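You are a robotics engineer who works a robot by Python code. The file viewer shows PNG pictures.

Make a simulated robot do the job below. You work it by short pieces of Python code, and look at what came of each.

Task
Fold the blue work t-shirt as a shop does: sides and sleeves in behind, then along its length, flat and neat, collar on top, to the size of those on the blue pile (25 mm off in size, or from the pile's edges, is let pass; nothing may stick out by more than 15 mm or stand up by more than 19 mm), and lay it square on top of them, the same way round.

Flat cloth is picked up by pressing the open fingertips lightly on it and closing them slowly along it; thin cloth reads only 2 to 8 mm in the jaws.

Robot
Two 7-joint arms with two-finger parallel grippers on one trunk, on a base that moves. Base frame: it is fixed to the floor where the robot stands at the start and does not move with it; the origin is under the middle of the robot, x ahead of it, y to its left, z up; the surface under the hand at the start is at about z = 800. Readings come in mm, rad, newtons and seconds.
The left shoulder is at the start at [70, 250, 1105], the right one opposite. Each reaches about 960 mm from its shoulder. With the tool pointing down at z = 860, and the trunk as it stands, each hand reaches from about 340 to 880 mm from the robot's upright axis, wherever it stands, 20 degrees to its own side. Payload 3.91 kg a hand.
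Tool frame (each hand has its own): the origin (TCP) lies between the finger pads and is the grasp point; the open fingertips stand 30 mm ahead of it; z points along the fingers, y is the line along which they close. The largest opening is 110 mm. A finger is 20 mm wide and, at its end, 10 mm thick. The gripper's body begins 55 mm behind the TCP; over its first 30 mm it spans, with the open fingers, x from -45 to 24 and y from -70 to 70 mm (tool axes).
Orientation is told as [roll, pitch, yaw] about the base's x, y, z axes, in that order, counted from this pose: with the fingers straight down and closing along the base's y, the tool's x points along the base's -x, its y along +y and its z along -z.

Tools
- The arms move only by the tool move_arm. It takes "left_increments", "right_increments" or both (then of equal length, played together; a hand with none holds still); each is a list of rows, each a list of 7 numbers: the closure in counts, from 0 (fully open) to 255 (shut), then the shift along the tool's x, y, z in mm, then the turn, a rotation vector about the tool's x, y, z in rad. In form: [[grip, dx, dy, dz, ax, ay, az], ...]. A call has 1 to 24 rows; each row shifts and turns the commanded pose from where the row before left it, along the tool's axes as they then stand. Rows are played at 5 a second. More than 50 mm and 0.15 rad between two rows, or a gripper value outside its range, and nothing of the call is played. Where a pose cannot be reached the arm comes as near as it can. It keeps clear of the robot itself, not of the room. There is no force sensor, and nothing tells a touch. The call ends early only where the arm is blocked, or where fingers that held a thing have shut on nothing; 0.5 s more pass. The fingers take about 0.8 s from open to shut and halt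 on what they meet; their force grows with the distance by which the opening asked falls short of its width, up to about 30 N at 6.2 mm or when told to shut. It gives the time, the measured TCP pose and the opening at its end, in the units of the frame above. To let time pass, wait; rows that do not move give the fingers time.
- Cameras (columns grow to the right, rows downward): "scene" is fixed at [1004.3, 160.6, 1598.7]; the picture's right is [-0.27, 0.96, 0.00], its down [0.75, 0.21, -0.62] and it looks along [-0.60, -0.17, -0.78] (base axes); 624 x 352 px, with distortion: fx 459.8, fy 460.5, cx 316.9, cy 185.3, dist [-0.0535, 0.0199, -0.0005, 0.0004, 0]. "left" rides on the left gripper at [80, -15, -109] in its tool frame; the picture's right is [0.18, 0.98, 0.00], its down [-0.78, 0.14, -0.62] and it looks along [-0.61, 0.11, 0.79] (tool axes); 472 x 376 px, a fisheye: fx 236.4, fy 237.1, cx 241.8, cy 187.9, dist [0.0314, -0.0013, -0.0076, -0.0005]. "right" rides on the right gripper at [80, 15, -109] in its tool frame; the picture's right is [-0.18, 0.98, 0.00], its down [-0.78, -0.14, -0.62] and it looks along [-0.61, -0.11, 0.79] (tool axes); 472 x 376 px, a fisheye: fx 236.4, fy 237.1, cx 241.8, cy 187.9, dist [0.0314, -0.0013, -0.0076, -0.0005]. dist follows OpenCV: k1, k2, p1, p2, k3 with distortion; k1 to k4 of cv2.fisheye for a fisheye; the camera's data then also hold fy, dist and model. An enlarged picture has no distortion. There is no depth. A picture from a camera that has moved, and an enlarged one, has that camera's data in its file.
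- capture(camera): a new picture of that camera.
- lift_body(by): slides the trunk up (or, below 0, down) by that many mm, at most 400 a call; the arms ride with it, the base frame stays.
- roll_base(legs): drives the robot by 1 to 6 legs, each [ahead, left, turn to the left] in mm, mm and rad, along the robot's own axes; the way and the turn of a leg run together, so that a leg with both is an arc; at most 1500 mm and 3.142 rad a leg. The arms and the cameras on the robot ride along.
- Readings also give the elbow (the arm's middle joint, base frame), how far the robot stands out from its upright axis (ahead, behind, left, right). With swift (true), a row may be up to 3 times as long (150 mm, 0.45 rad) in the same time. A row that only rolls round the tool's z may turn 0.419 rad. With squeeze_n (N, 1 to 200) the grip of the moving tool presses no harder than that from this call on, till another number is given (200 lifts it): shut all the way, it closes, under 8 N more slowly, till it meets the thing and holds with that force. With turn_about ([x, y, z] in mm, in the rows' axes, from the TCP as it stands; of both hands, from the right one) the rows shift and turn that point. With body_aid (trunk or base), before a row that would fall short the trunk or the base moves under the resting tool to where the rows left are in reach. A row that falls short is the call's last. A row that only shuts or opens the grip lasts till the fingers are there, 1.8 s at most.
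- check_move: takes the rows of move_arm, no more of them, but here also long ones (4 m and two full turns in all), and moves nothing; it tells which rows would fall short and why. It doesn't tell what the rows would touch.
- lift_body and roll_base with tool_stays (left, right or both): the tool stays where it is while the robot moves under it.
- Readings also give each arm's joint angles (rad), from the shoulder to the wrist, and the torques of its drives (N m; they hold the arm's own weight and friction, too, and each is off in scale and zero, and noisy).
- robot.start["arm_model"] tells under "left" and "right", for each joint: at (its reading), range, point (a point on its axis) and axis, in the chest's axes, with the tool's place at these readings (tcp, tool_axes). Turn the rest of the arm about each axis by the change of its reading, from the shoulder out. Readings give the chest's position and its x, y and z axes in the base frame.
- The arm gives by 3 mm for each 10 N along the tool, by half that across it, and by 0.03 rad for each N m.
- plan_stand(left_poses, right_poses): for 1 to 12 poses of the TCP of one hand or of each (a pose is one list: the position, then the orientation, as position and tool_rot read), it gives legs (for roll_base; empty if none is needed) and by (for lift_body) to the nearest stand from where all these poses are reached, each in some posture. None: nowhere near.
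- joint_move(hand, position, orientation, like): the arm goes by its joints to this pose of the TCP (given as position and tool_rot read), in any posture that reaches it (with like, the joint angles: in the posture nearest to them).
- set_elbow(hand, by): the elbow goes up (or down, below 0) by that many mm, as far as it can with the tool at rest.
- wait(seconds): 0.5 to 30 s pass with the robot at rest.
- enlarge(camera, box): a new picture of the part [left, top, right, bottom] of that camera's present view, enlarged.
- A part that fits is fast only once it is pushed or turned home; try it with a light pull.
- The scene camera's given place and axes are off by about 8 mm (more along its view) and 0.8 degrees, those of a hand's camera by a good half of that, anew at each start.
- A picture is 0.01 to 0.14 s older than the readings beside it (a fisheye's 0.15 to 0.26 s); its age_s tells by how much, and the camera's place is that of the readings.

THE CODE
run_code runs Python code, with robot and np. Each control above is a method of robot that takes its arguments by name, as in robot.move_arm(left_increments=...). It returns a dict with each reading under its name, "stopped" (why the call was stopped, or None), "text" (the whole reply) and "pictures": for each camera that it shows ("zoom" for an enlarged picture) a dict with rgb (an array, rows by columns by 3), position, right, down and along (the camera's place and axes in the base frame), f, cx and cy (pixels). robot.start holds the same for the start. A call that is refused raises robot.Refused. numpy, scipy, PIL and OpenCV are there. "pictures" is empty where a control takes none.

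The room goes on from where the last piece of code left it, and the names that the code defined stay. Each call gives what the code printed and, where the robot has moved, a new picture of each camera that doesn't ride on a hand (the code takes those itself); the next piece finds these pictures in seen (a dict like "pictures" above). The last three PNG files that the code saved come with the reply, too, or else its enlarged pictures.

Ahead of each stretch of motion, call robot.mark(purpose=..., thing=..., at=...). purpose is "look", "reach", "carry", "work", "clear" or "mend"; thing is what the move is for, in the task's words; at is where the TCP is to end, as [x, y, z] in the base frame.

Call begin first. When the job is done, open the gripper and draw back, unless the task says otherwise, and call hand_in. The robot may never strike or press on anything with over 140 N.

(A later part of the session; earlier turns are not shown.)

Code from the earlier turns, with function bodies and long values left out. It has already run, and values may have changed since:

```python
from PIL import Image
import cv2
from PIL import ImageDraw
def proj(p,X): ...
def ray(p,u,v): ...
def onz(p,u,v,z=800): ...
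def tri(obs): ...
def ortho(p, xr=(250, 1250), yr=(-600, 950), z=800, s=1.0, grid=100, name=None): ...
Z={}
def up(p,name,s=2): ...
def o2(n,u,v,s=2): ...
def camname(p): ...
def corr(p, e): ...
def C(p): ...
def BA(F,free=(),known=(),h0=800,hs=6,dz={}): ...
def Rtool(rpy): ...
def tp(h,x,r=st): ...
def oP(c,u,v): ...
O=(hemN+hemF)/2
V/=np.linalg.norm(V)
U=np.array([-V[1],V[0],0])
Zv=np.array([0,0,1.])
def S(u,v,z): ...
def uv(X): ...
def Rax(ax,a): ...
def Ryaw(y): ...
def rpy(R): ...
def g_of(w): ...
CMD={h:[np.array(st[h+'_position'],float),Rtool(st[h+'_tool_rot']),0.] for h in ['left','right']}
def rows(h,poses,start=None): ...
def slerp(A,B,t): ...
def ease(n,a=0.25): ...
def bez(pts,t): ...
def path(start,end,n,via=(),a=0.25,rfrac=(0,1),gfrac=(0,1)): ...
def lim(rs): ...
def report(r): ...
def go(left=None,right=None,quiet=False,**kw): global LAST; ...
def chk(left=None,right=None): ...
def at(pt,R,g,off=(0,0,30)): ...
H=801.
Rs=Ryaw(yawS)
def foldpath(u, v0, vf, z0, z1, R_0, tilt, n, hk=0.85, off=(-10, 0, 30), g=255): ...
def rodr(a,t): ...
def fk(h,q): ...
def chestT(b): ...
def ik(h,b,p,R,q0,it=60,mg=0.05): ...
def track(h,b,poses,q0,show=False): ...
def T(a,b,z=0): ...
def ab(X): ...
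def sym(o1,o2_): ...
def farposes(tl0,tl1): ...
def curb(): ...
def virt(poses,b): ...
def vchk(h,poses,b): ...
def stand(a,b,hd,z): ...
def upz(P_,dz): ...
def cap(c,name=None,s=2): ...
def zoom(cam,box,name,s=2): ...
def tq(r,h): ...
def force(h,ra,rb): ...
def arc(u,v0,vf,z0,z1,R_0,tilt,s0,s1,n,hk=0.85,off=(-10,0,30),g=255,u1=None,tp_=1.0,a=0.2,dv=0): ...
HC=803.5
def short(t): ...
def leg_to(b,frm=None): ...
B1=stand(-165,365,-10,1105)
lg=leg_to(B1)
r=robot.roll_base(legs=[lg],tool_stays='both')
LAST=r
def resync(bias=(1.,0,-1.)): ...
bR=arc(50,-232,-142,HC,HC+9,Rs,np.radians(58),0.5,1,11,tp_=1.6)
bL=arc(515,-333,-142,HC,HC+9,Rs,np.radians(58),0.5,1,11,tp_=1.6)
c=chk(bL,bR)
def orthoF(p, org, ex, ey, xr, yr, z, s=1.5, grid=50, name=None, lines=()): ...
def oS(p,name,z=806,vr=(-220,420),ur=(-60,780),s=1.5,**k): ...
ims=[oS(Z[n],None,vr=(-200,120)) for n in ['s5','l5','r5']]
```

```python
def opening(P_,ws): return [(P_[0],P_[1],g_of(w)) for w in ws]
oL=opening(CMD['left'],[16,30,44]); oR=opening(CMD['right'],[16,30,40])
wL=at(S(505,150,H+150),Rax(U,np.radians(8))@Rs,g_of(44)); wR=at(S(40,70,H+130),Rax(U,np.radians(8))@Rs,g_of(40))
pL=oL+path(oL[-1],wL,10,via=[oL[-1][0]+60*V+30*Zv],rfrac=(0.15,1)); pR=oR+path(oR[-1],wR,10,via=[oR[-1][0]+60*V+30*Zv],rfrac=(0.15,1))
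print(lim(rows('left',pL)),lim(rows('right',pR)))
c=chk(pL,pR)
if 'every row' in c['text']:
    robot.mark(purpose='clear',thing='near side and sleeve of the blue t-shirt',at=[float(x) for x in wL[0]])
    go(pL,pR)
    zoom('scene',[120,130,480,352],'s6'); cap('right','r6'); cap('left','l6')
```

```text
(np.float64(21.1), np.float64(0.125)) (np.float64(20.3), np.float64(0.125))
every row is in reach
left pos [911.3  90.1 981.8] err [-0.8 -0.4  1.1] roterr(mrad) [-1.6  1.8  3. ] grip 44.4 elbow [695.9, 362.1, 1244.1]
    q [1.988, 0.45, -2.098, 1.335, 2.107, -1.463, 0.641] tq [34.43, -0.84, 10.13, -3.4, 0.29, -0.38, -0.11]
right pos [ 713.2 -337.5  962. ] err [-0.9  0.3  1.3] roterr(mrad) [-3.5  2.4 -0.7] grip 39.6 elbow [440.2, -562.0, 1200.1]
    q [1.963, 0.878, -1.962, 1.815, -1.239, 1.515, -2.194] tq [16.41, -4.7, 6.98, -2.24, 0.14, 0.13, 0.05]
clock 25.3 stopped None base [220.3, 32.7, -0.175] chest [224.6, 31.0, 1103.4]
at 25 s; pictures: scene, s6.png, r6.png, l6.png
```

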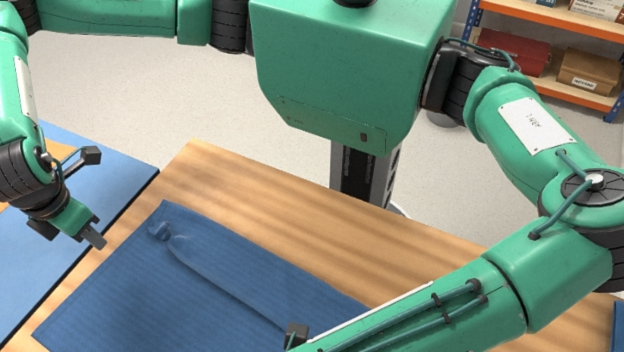

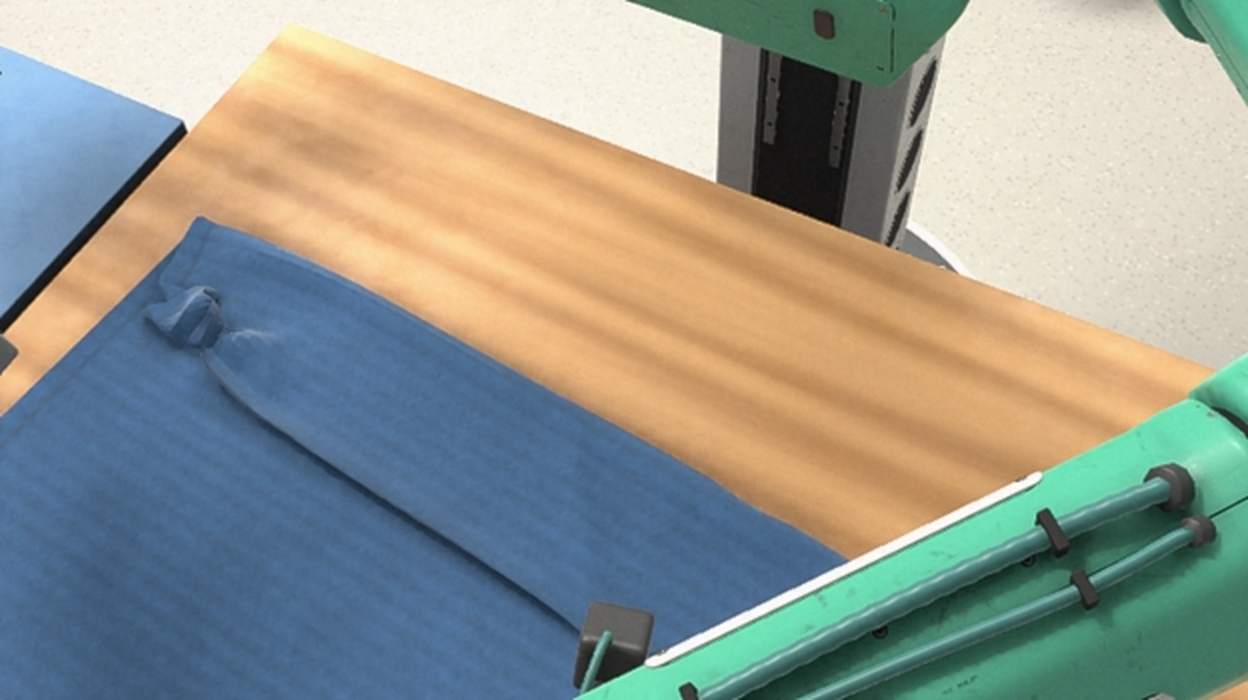

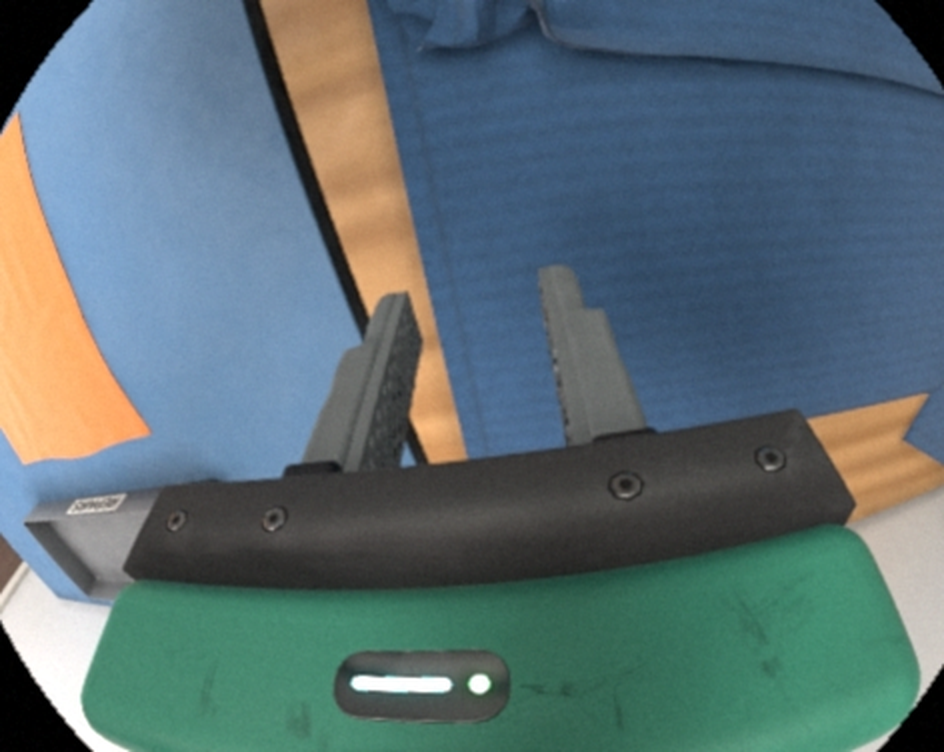

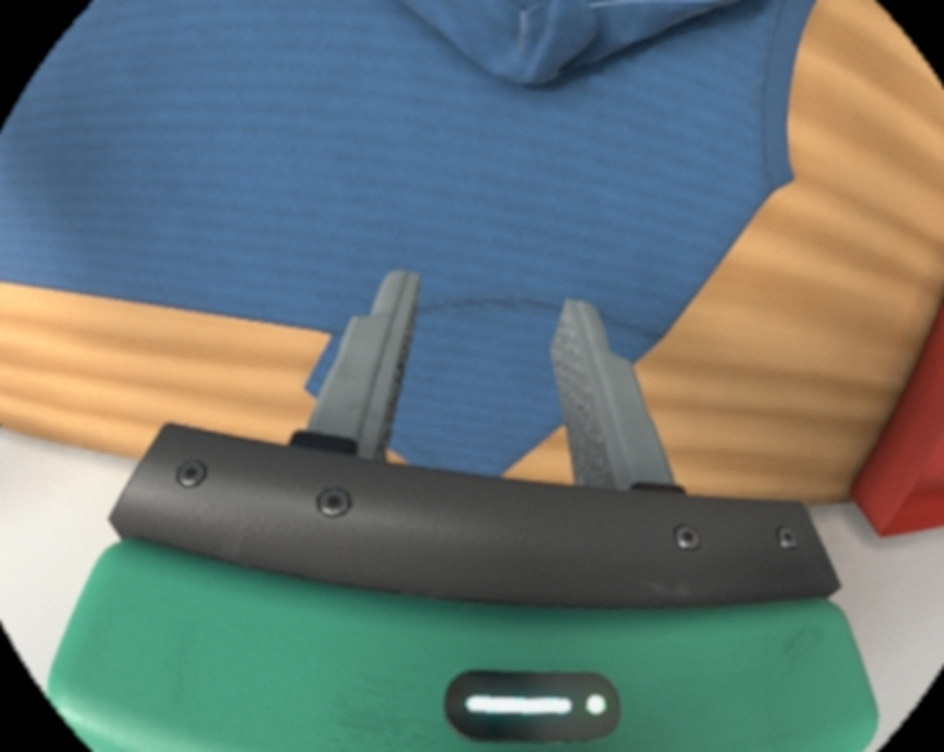

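```python
zoom('scene',[128,200,218,260],'s6a'); zoom('right',[180,0,290,30],'r6a'); zoom('left',[170,0,400,50],'l6a');
```

```text
at 25 s; pictures: s6a.png, r6a.png, l6a.png
```

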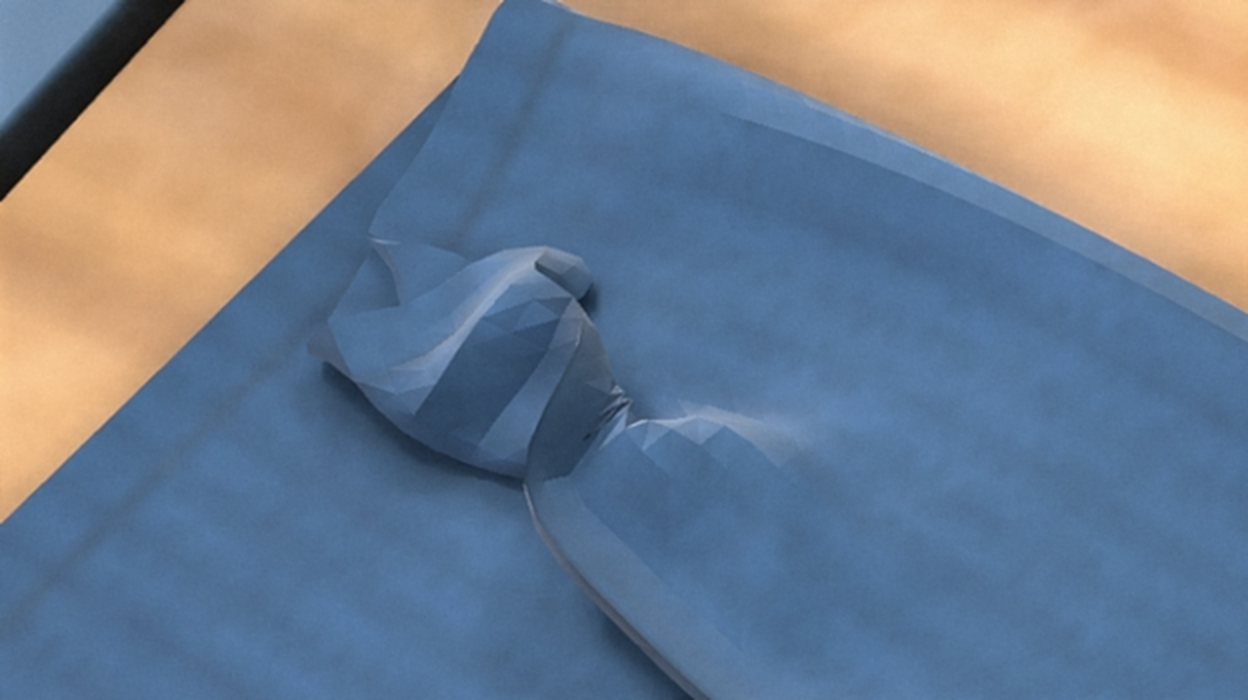

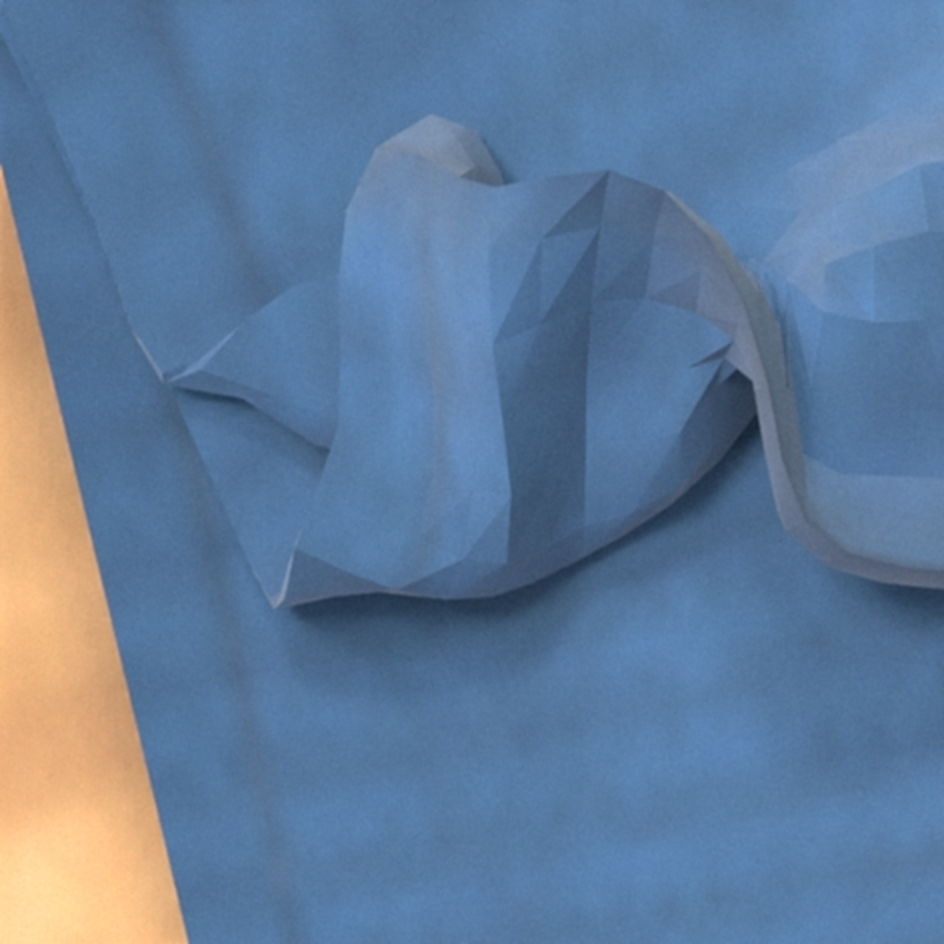

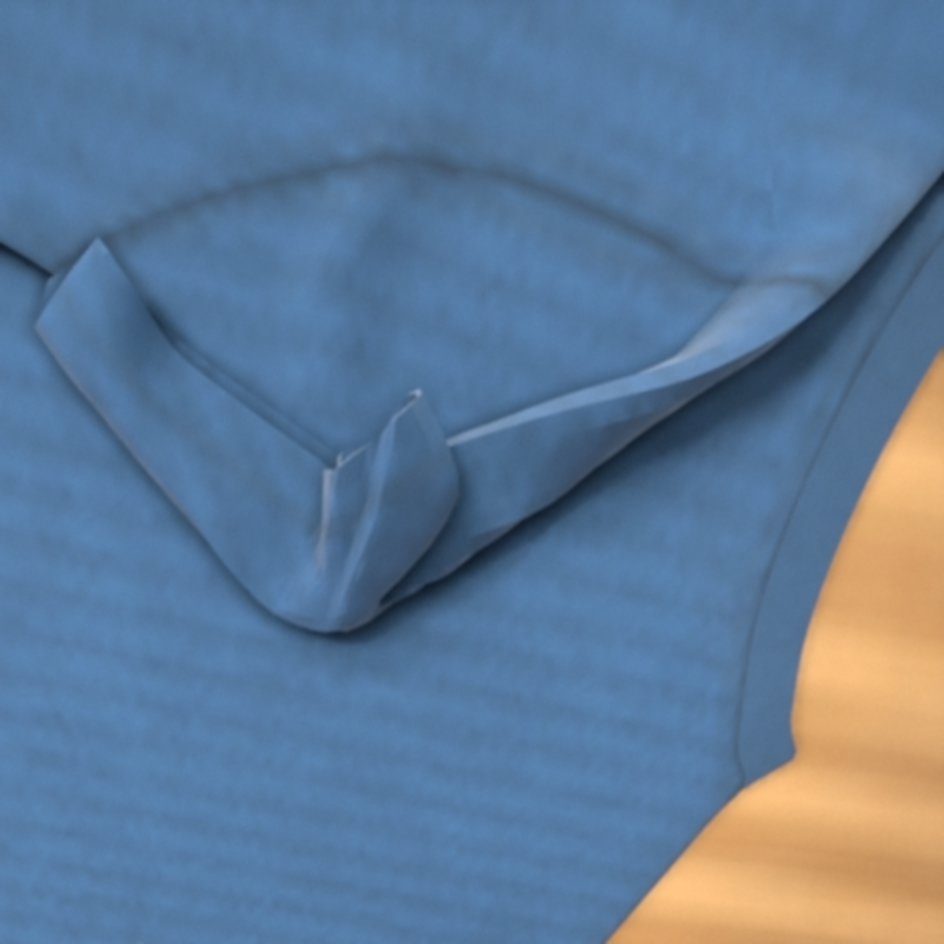

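```python
def tr(*obs):
    X,e=tri([(C(p),u,v) for p,u,v in obs]); return uv(X),np.round(e,1)
print('tipA',tr(o2('s6a',308,347),o2('r6a',278,606)))
print('kink',tr(o2('s6a',372,240),o2('r6a',165,380)))
print('apex1',tr(o2('s6a',545,248),o2('r6a',433,116)))
print('apex2',tr(o2('s6a',575,300),o2('r6a',608,172)))
print('valley',tr(o2('s6a',630,402),o2('r6a',757,268)))
print('nose',tr(o2('s6a',415,413),o2('r6a',508,562)))
print('edge',tr(o2('s6a',526,484),o2('r6a',785,527)))
ims=[oS(Z['r6a'],None,vr=(-130,20),ur=(-30,170),s=3,grid=20,z=810),oS(Z['s6a'],None,vr=(-130,20),ur=(-30,170),s=3,grid=20,z=810)]
Image.fromarray(np.hstack(ims)).save('o.png')
oS(Z['l6a'],'o2.png',vr=(-130,120),ur=(370,730),s=3,grid=20,z=808);
oS(Z['l6'],'o3.png',vr=(-30,450),ur=(200,900),s=1.8,grid=50,z=803);
```

```text
tipA (array([ 21.2, -35.2, 805.8]), array([1., 1.]))
kink (array([ 12. , -60.2, 802.2]), array([0.6, 0.6]))
apex1 (array([ 50.7, -70.9, 816.7]), array([0.4, 0.4]))
apex2 (array([ 69. , -61.1, 825.2]), array([0.4, 0.4]))
valley (array([ 85.5, -53.3, 815.1]), array([0.6, 0.6]))
nose (array([ 52. , -32.9, 811.9]), array([0.8, 0.8]))
edge (array([ 85.8, -28.5, 821.9]), array([1., 1.]))
at 25 s; pictures: o.png, o2.png, o3.png
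```

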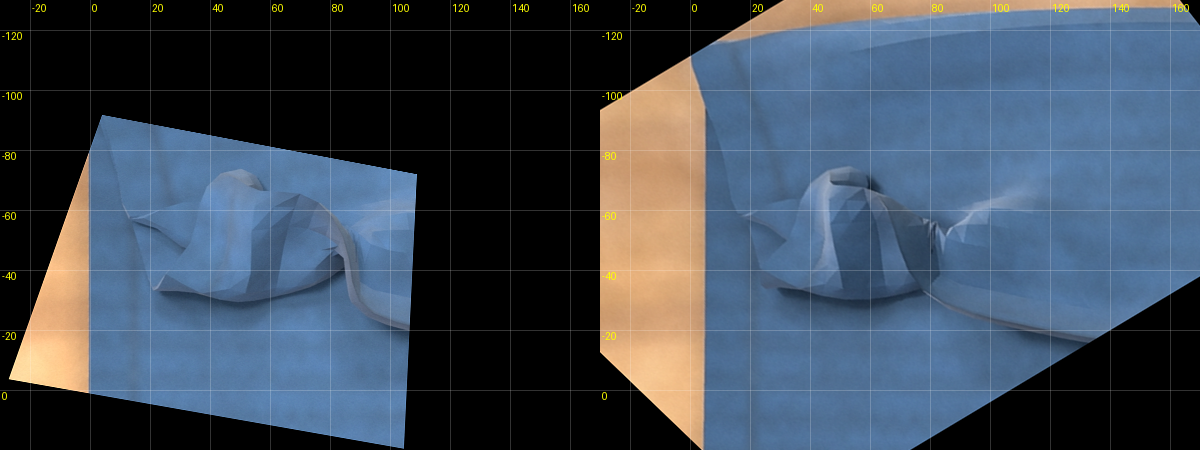

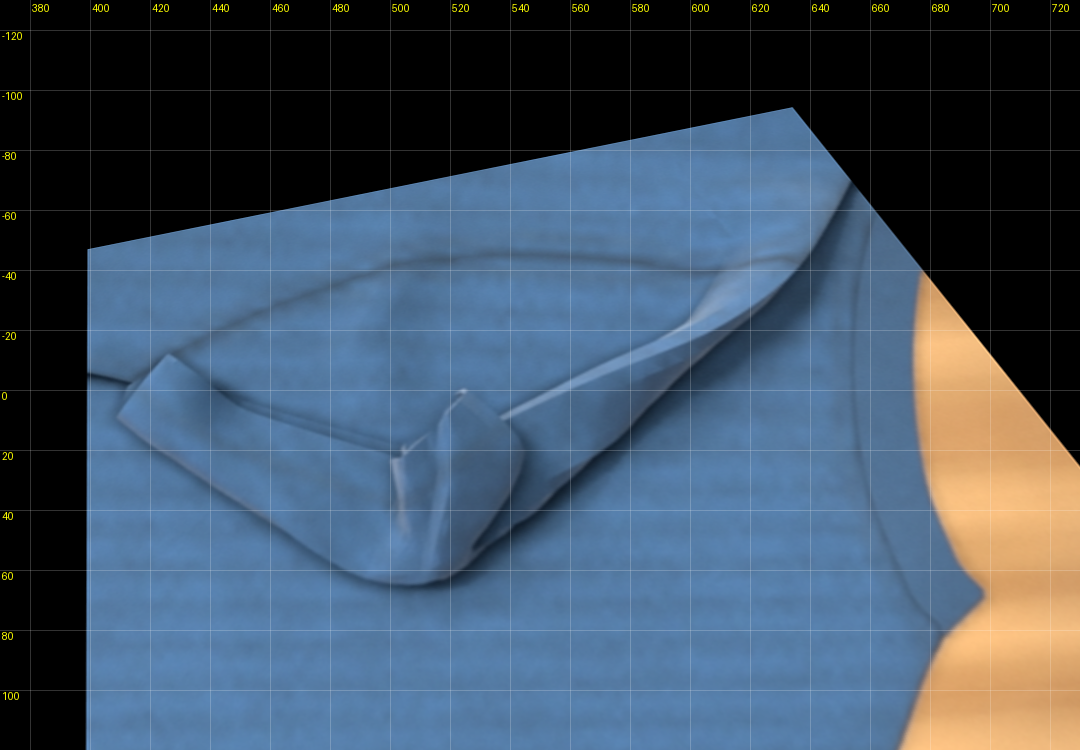

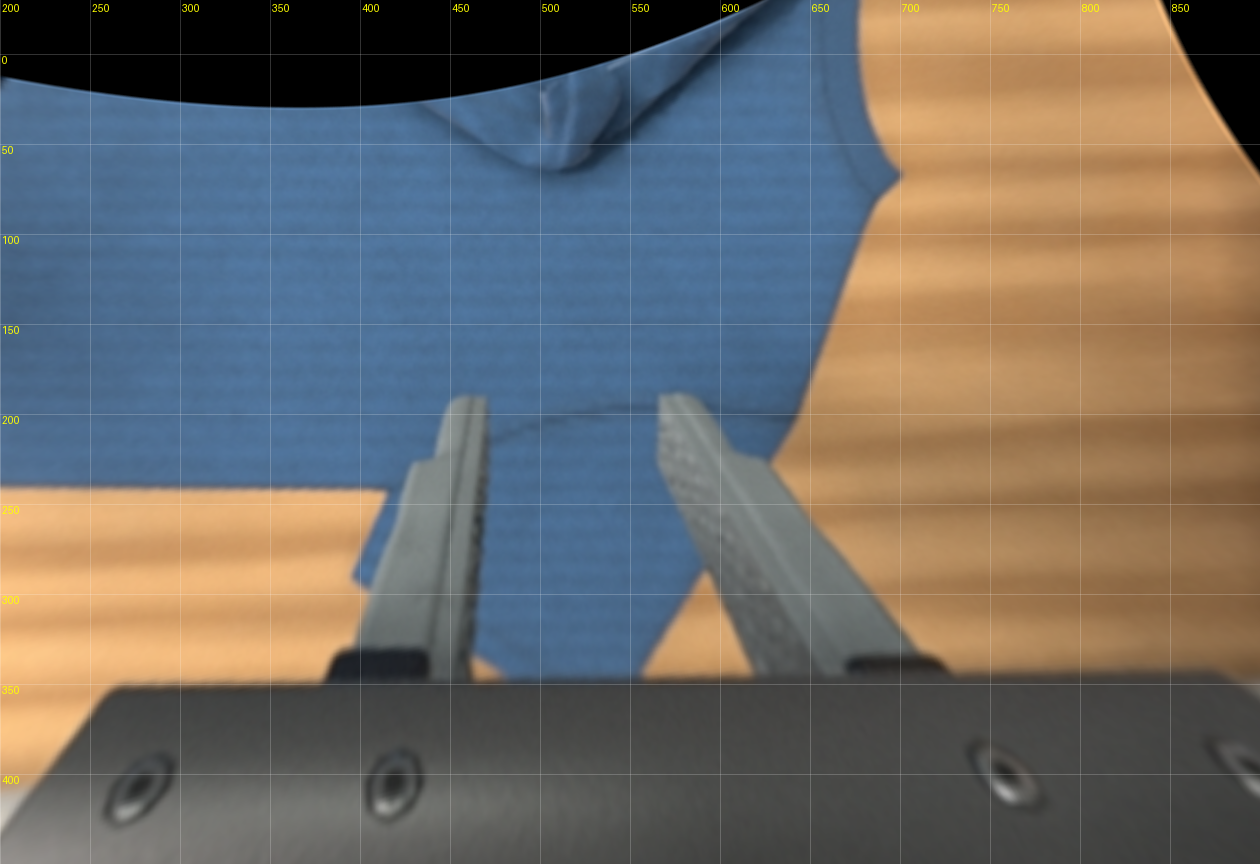

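```python
print(proj(C(Z['r6']),S(520,30,812)), proj(C(Z['r6']),S(620,-30,812)))
def look(cam,X,half,name,s=2):
    p=robot.capture(camera=cam)['pictures'][cam]; p['cam']=cam
    h,w=p['rgb'].shape[:2]; m=proj(C(p),X)
    box=[int(np.clip(m[0]-half,0,w-8)),int(np.clip(m[1]-half,0,h-8)),int(np.clip(m[0]+half,8,w)),int(np.clip(m[1]+half,8,h))]
    return zoom(cam,box,name,s)
zoom('right',[410,40,472,110],'r6b');
```

```text
[517.5  82.5] [-10000. -10000.]
at 25 s; pictures: r6b.png
```

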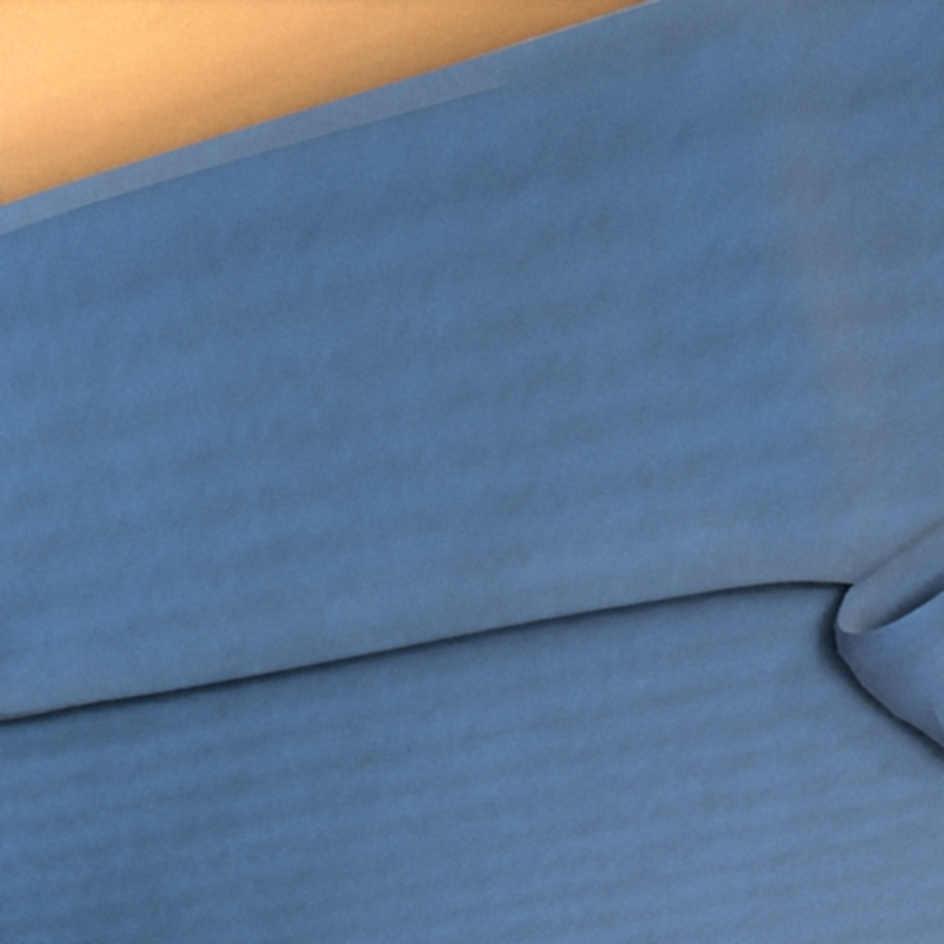

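```python
p=zoom('right',[400,50,472,150],'r6b'); print(p['f'],p['cx'],p['cy'])
for X in [S(410,8,808),S(426,-12,808),S(523,0,815),S(510,65,810)]: print(proj(C(p),X)*2)
```

```text
498.5 -391.5 540.4
[1149.    79.3]
[1348.8  -99. ]
[2103.5 -177.7]
[1555.   335.7]
at 25 s; pictures: r6b.png
```

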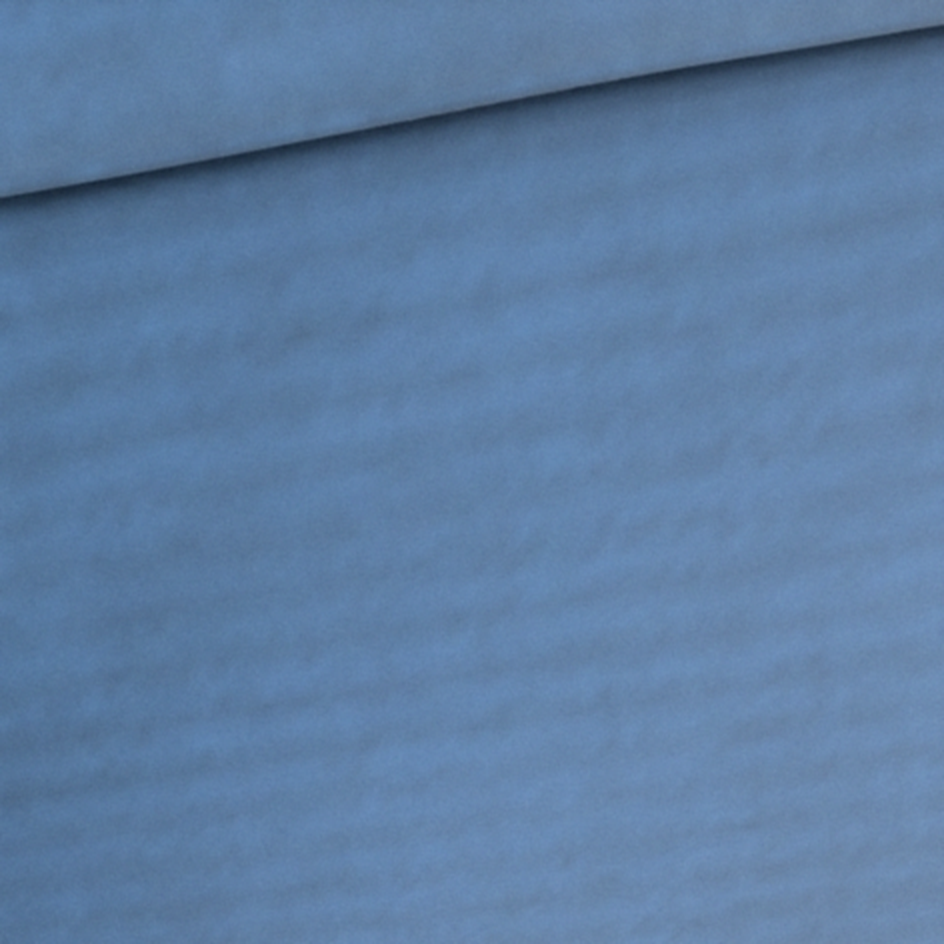

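```python
def Rt(deg,base=None): return Rax(U,np.radians(deg))@(Rs if base is None else base)
def flip(u0,v0,z0,u1,v1,z1,t0,t1,ztop,n,off=(0,0,26),g=255,s0=0,s1=1,tp_=1.0):
    out=[]
    for e in ease(n,0.2):
        s=s0+(s1-s0)*e; c=(1-np.cos(np.pi*s))/2
        pt=S(u0+(u1-u0)*c,v0+(v1-v0)*c,z0+(z1-z0)*c+ztop*np.sin(np.pi*s))
        out.append(at(pt,Rt(t0+(t1-t0)*s**tp_),g,off))
    return out
for z in [1105,1160,1220,1280]:
  for aa,bb in [(-165,364),(-230,364)]:
    b=stand(aa,bb,-10,z)
    fr=[at(S(56,-64,808.5),Rt(-45),0,(10,0,30))]+flip(56,-62,818,28,-70,835,-45,65,50,8)
    fl=[at(S(522,15,808.5),Rt(-45),0,(10,0,30))]+flip(522,15,818,530,55,835,-45,60,100,8)
    print(z,aa,'L',short(vchk('left',fl,b)),'| R',short(vchk('right',fr,b)))
```

```text
1105 -165 L ok | R  row 1, 2, 3 (row 1: joint 4 at its end (1 is at the shoulder); short by 50
1105 -230 L  row 8, 9 (row 8: joint 3, 6 at its end (1 is at the shoulder); short by 7. | R ok
1160 -165 L ok | R  row 1, 2, 3 (row 1: joint 4 at its end (1 is at the shoulder); short by 34
1160 -230 L  row 8, 9 (row 8: joint 3, 6 at its end (1 is at the shoulder); short by 6. | R  row 1 (row 1: joint 5 at its end (1 is at the shoulder); short by 9.0 mm a
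1220 -165 L ok | R  row 1, 2 (row 1: joint 5 at its end (1 is at the shoulder); short by 45.0 
1220 -230 L  row 8, 9 (row 8: joint 6 at its end (1 is at the shoulder); short by 9.0 m | R  row 1 (row 1: joint 5 at its end (1 is at the shoulder); short by 28.0 mm 
1280 -165 L ok | R  row 1, 2, 3 (row 1: joint 5 at its end (1 is at the shoulder); short by 69
1280 -230 L  row 8, 9 (row 8: joint 6 at its end (1 is at the shoulder); short by 17.0  | R  row 1, 2 (row 1: joint 5 at its end (1 is at the shoulder); short by 50.0
at 25 s; pictures: scene
```

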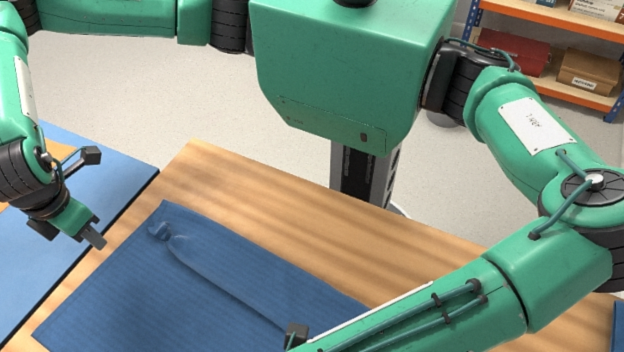

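```python
fr=[at(S(56,-64,808.5),Rt(-45),0,(10,0,30))]+flip(56,-62,818,28,-70,835,-45,68,50,8)
fl=[at(S(522,15,808.5),Rt(-45),0,(10,0,30))]+flip(522,15,818,530,70,835,-45,62,100,8)
for aa,bb,hd,z in [(-165,364,-20,1105),(-165,364,-27,1105),(-190,364,-22,1105),(-200,400,-22,1105),(-210,380,-25,1105),(-190,420,-15,1105),(-180,440,-20,1105),(-200,400,-22,1140)]:
    b=stand(aa,bb,hd,z)
    print(aa,bb,hd,z,'L',short(vchk('left',fl,b)),'| R',short(vchk('right',fr,b)))
    a,b_=farposes(10,45)
    print('        far L',short(vchk('left',b_,b)),'| R',short(vchk('right',a,b)))
```

```text
-165 364 -20 1105 L ok | R  row 1 (row 1: joint 4 at its end (1 is at the shoulder); short by 6.0 mm a
        far L  row 7, 8, 9 (row 7: joint 4 at its end (1 is at the shoulder); short by 20 | R ok
-165 364 -27 1105 L ok | R ok
        far L  row 7, 8, 9 (row 7: joint 4 at its end (1 is at the shoulder); short by 48 | R ok
-190 364 -22 1105 L ok | R ok
        far L  row 7, 8, 9 (row 7: joint 4 at its end (1 is at the shoulder); short by 4. | R ok
-200 400 -22 1105 L ok | R ok
        far L  row 8, 9 (row 8: joint 4 at its end (1 is at the shoulder); short by 62.0  | R ok
-210 380 -25 1105 L ok | R ok
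        far L  row 8, 9 (row 8: joint 4 at its end (1 is at the shoulder); short by 73.0  | R ok
-190 420 -15 1105 L  row 9 (row 9: joint 3, 6 at its end (1 is at the shoulder); short by 12.0  | R ok
        far L  row 1 (row 1: joint 4 at its end (1 is at the shoulder); short by 18.0 mm  | R ok
-180 440 -20 1105 L ok | R ok
        far L  row 8, 9 (row 8: joint 4 at its end (1 is at the shoulder); short by 60.0  | R ok
-200 400 -22 1140 L ok | R ok
        far L  row 8, 9 (row 8: joint 4 at its end (1 is at the shoulder); short by 48.0  | R ok
at 25 s; pictures: scene
```

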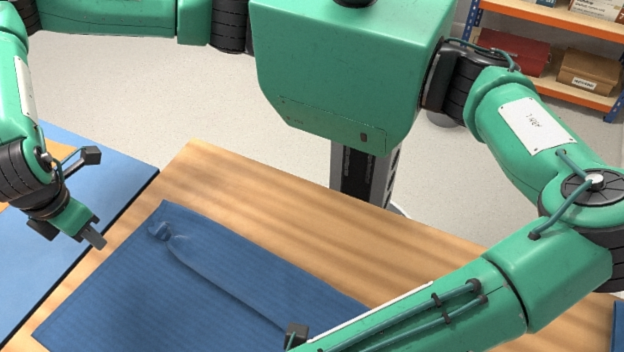

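```python
def ride(b_old,b_new):
    M=Rax(Zv,b_new[2]-b_old[2])
    for h in CMD:
        CMD[h][0]=M@(CMD[h][0]-np.array([b_old[0],b_old[1],0]))+np.array([b_new[0],b_new[1],0]); CMD[h][1]=M@CMD[h][1]
def roll(b,**kw):
    global LAST
    b0=curb(); r=robot.roll_base(legs=[leg_to(b)],**kw); LAST=r
    if not kw: ride(b0,curb())
    report(r); print('stand',ab(r['robot x, y, heading'][:2]),np.degrees(r['robot x, y, heading'][2])); return r
mR=at(S(56,-64,808.5),Rt(-45),g_of(48),(10,0,30)); mL=at(S(522,15,809),Rt(-45),g_of(50),(10,0,30))
robot.mark(purpose='mend',thing='turned-back corner and cuff of the near side of the blue t-shirt',at=[float(x) for x in mL[0]])
roll(stand(-195,375,-23,1105))
pL=path(CMD['left'],upz(mL,40),12,via=[mL[0]+110*Zv]); pR=path(CMD['right'],upz(mR,40),12,via=[mR[0]+110*Zv])
print(lim(rows('left',pL)),lim(rows('right',pR)))
c=chk(pL+[mL],pR+[mR])
if 'every row' in c['text']:
    go(pL,pR)
    zoom('left',[130,40,350,240],'l7'); zoom('right',[150,60,330,240],'r7'); zoom('scene',[270,290,400,352],'s7')
```

```text
left pos [878.7 -52.6 982.3] err [ 0.3 -2.6  1.6] roterr(mrad) [-1.1  2.1  2. ] grip 44.4 elbow [731.9, 261.1, 1243.9]
    q [1.988, 0.45, -2.098, 1.337, 2.108, -1.464, 0.641] tq [33.53, -1.03, 9.83, -3.92, 0.18, -0.27, -0.15]
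right pos [ 588.7 -423.9  961.8] err [ 0.4 -1.8  1.1] roterr(mrad) [-1.1  2.1 -2. ] grip 39.6 elbow [271.8, -580.0, 1200.0]
    q [1.962, 0.88, -1.963, 1.815, -1.239, 1.515, -2.196] tq [15.92, -4.16, 6.74, -2.32, 0.09, 0.0, -0.02]
clock 26.9 stopped None base [191.5, 50.8, -0.404] chest [197.0, 46.4, 1103.4]
stand [-196.6  376.6] -23.14749492328526
(np.float64(26.5), np.float64(0.096)) (np.float64(18.1), np.float64(0.096))
every row is in reach
left pos [768.1 145.3 878.8] err [-0.4 -1.4  1.5] roterr(mrad) [-0.7  5.8  2.6] grip 50.4 elbow [638.1, 535.1, 1125.1]
    q [1.796, 1.237, -2.149, 2.447, 0.506, -1.225, 1.642] tq [16.68, -2.52, 8.58, 1.01, -0.39, -0.23, -0.16]
right pos [ 572.4 -284.3  877.4] err [ 1.2 -1.6  0.6] roterr(mrad) [ 0.3  6.5 -3.7] grip 48.6 elbow [318.0, -573.0, 1144.1]
    q [1.745, 0.787, -2.094, 2.452, -2.625, 1.302, -1.347] tq [13.1, -1.35, 5.14, 1.9, -0.6, 0.11, 0.03]
clock 30.4 stopped None base [191.5, 50.8, -0.404] chest [196.4, 48.4, 1102.4]
at 30 s; pictures: scene, l7.png, r7.png, s7.png
```

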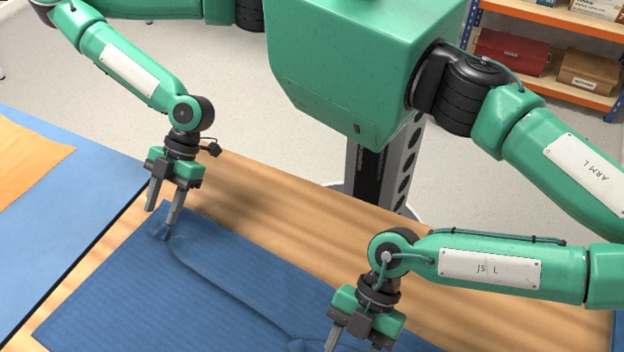

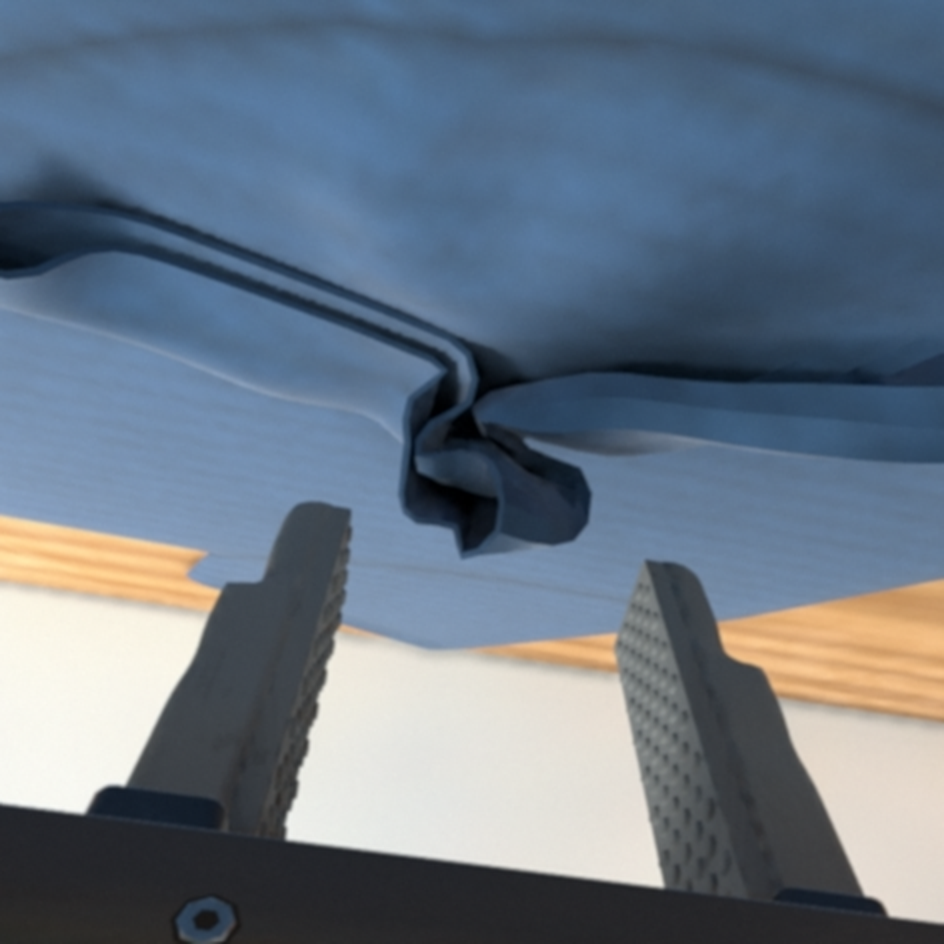

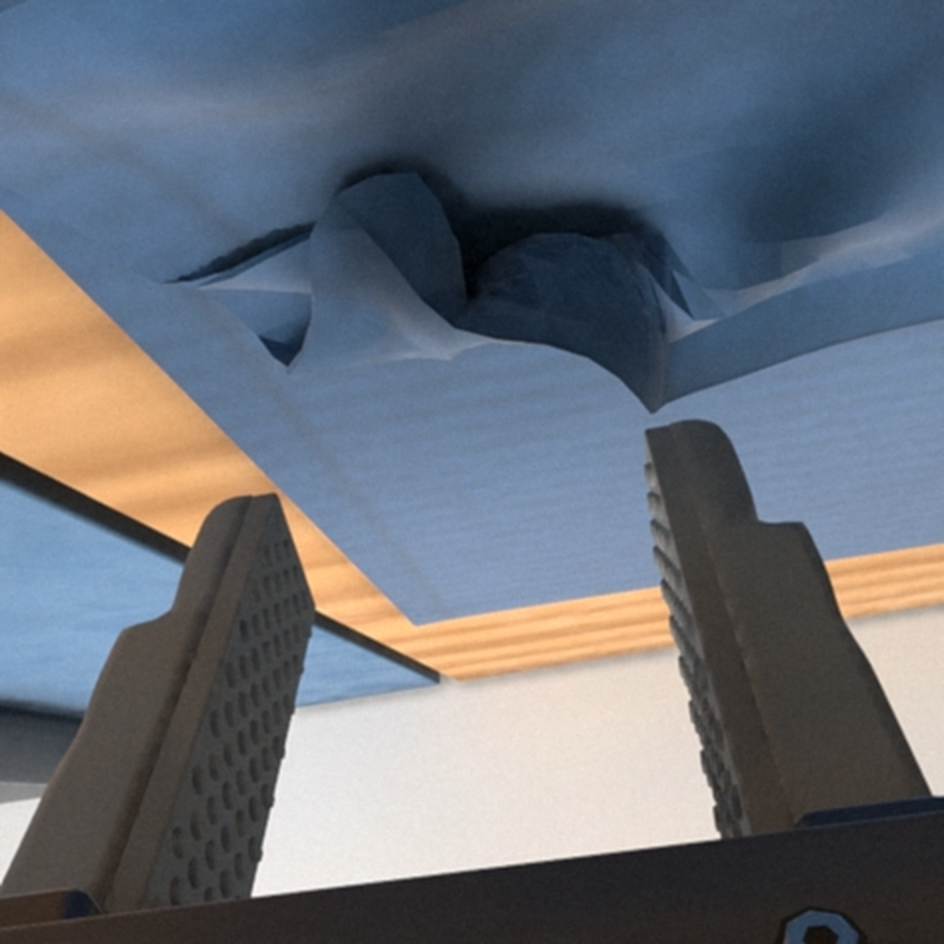

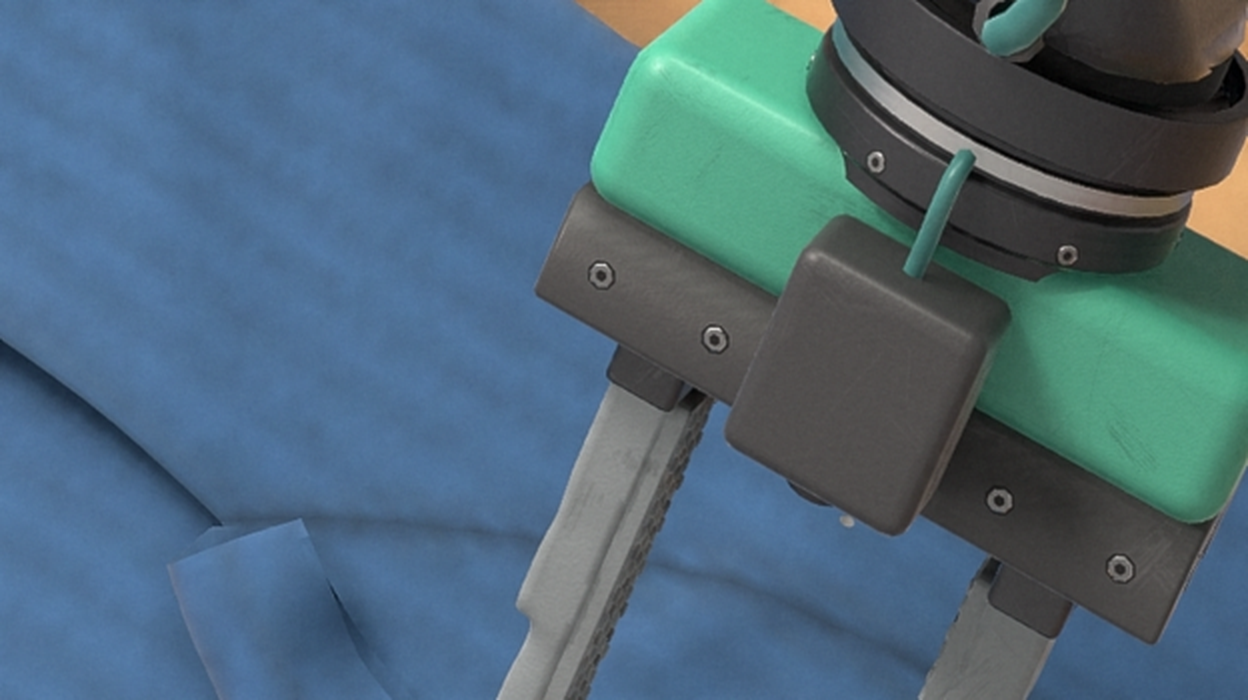

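```python
print('apex',tr(o2('l7',463,558),o2('l6a',418,391)))
print('left',tr(o2('l7',404,505),o2('l6a',341,455)))
print('left2',tr(o2('l7',410,398),o2('l6a',328,470)))
print('right',tr(o2('l7',590,505),o2('l6a',458,490)))
print('nub',tr(o2('r7',412,173),o2('r6a',490,170)))
print('nubtop',tr(o2('r7',340,205),o2('r6a',433,116),o2('s6a',545,248)))
print('tipA',tr(o2('r7',289,365),o2('r6a',278,606),o2('s6a',308,347)))
print('kink',tr(o2('r7',170,281),o2('r6a',165,380),o2('s6a',372,240)))
print('peak',tr(o2('r7',654,412),o2('r6a',752,380)))
print('apex2',tr(o2('r7',555,345),o2('r6a',608,172),o2('s6a',575,300)))
print('hemF',uv(onz(C(Z['r7']),*o2('r7',414,625)[1:],z=803)),'slvF',uv(onz(C(Z['l7']),*o2('l7',430,649)[1:],z=803)))
def overlay(name,ptsl,out):
    p=Z[name]; I=Image.open(name+'.png').convert('RGB'); s=I.size[0]/p['rgb'].shape[1]; D=ImageDraw.Draw(I)
    for poly in ptsl:
        m=(proj(C(p),np.array(poly))+.5)*s; D.line([tuple(x) for x in m],fill=(255,0,0),width=2)
    I.save(out)
def pads(P_,w):
    return [[P_[0]+P_[1]@np.array([x,sg*w/2,z]) for x,z in [(10,5),(10,30),(-10,30),(-10,5)]] for sg in (-1,1)]
overlay('l7',pads(mL,50),'a.png'); overlay('r7',pads(mR,48),'b.png'); overlay('r6a',pads(mR,48),'c.png')
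```

```text
apex (array([516.3,  16.2, 856.5]), array([2.1, 2.1]))
left (array([502.7,  28.3, 844.5]), array([0.1, 0.1]))
left2 (array([500.7,  26.9, 824.1]), array([0.2, 0.2]))
right (array([538. ,  27.4, 838.1]), array([0.4, 0.4]))
nub (array([ 55.1, -68. , 810.7]), array([1.2, 1.2]))
nubtop (array([ 48.1, -71.7, 815. ]), array([3.6, 2.6, 1.3]))
tipA (array([ 24.8, -32.6, 815.4]), array([1.3, 2.5, 2.9]))
kink (array([ 15.4, -57.1, 811.5]), array([1.4, 1.9, 2.8]))
peak (array([ 82.2, -37.9, 837.1]), array([0.8, 0.8]))
apex2 (array([ 70.2, -58.7, 831.8]), array([1.7, 1.6, 2.8]))
hemF [ -9.7 256.4 803. ] slvF [526.7 411.3 803. ]
at 30 s; pictures: a.png, b.png, c.png
```

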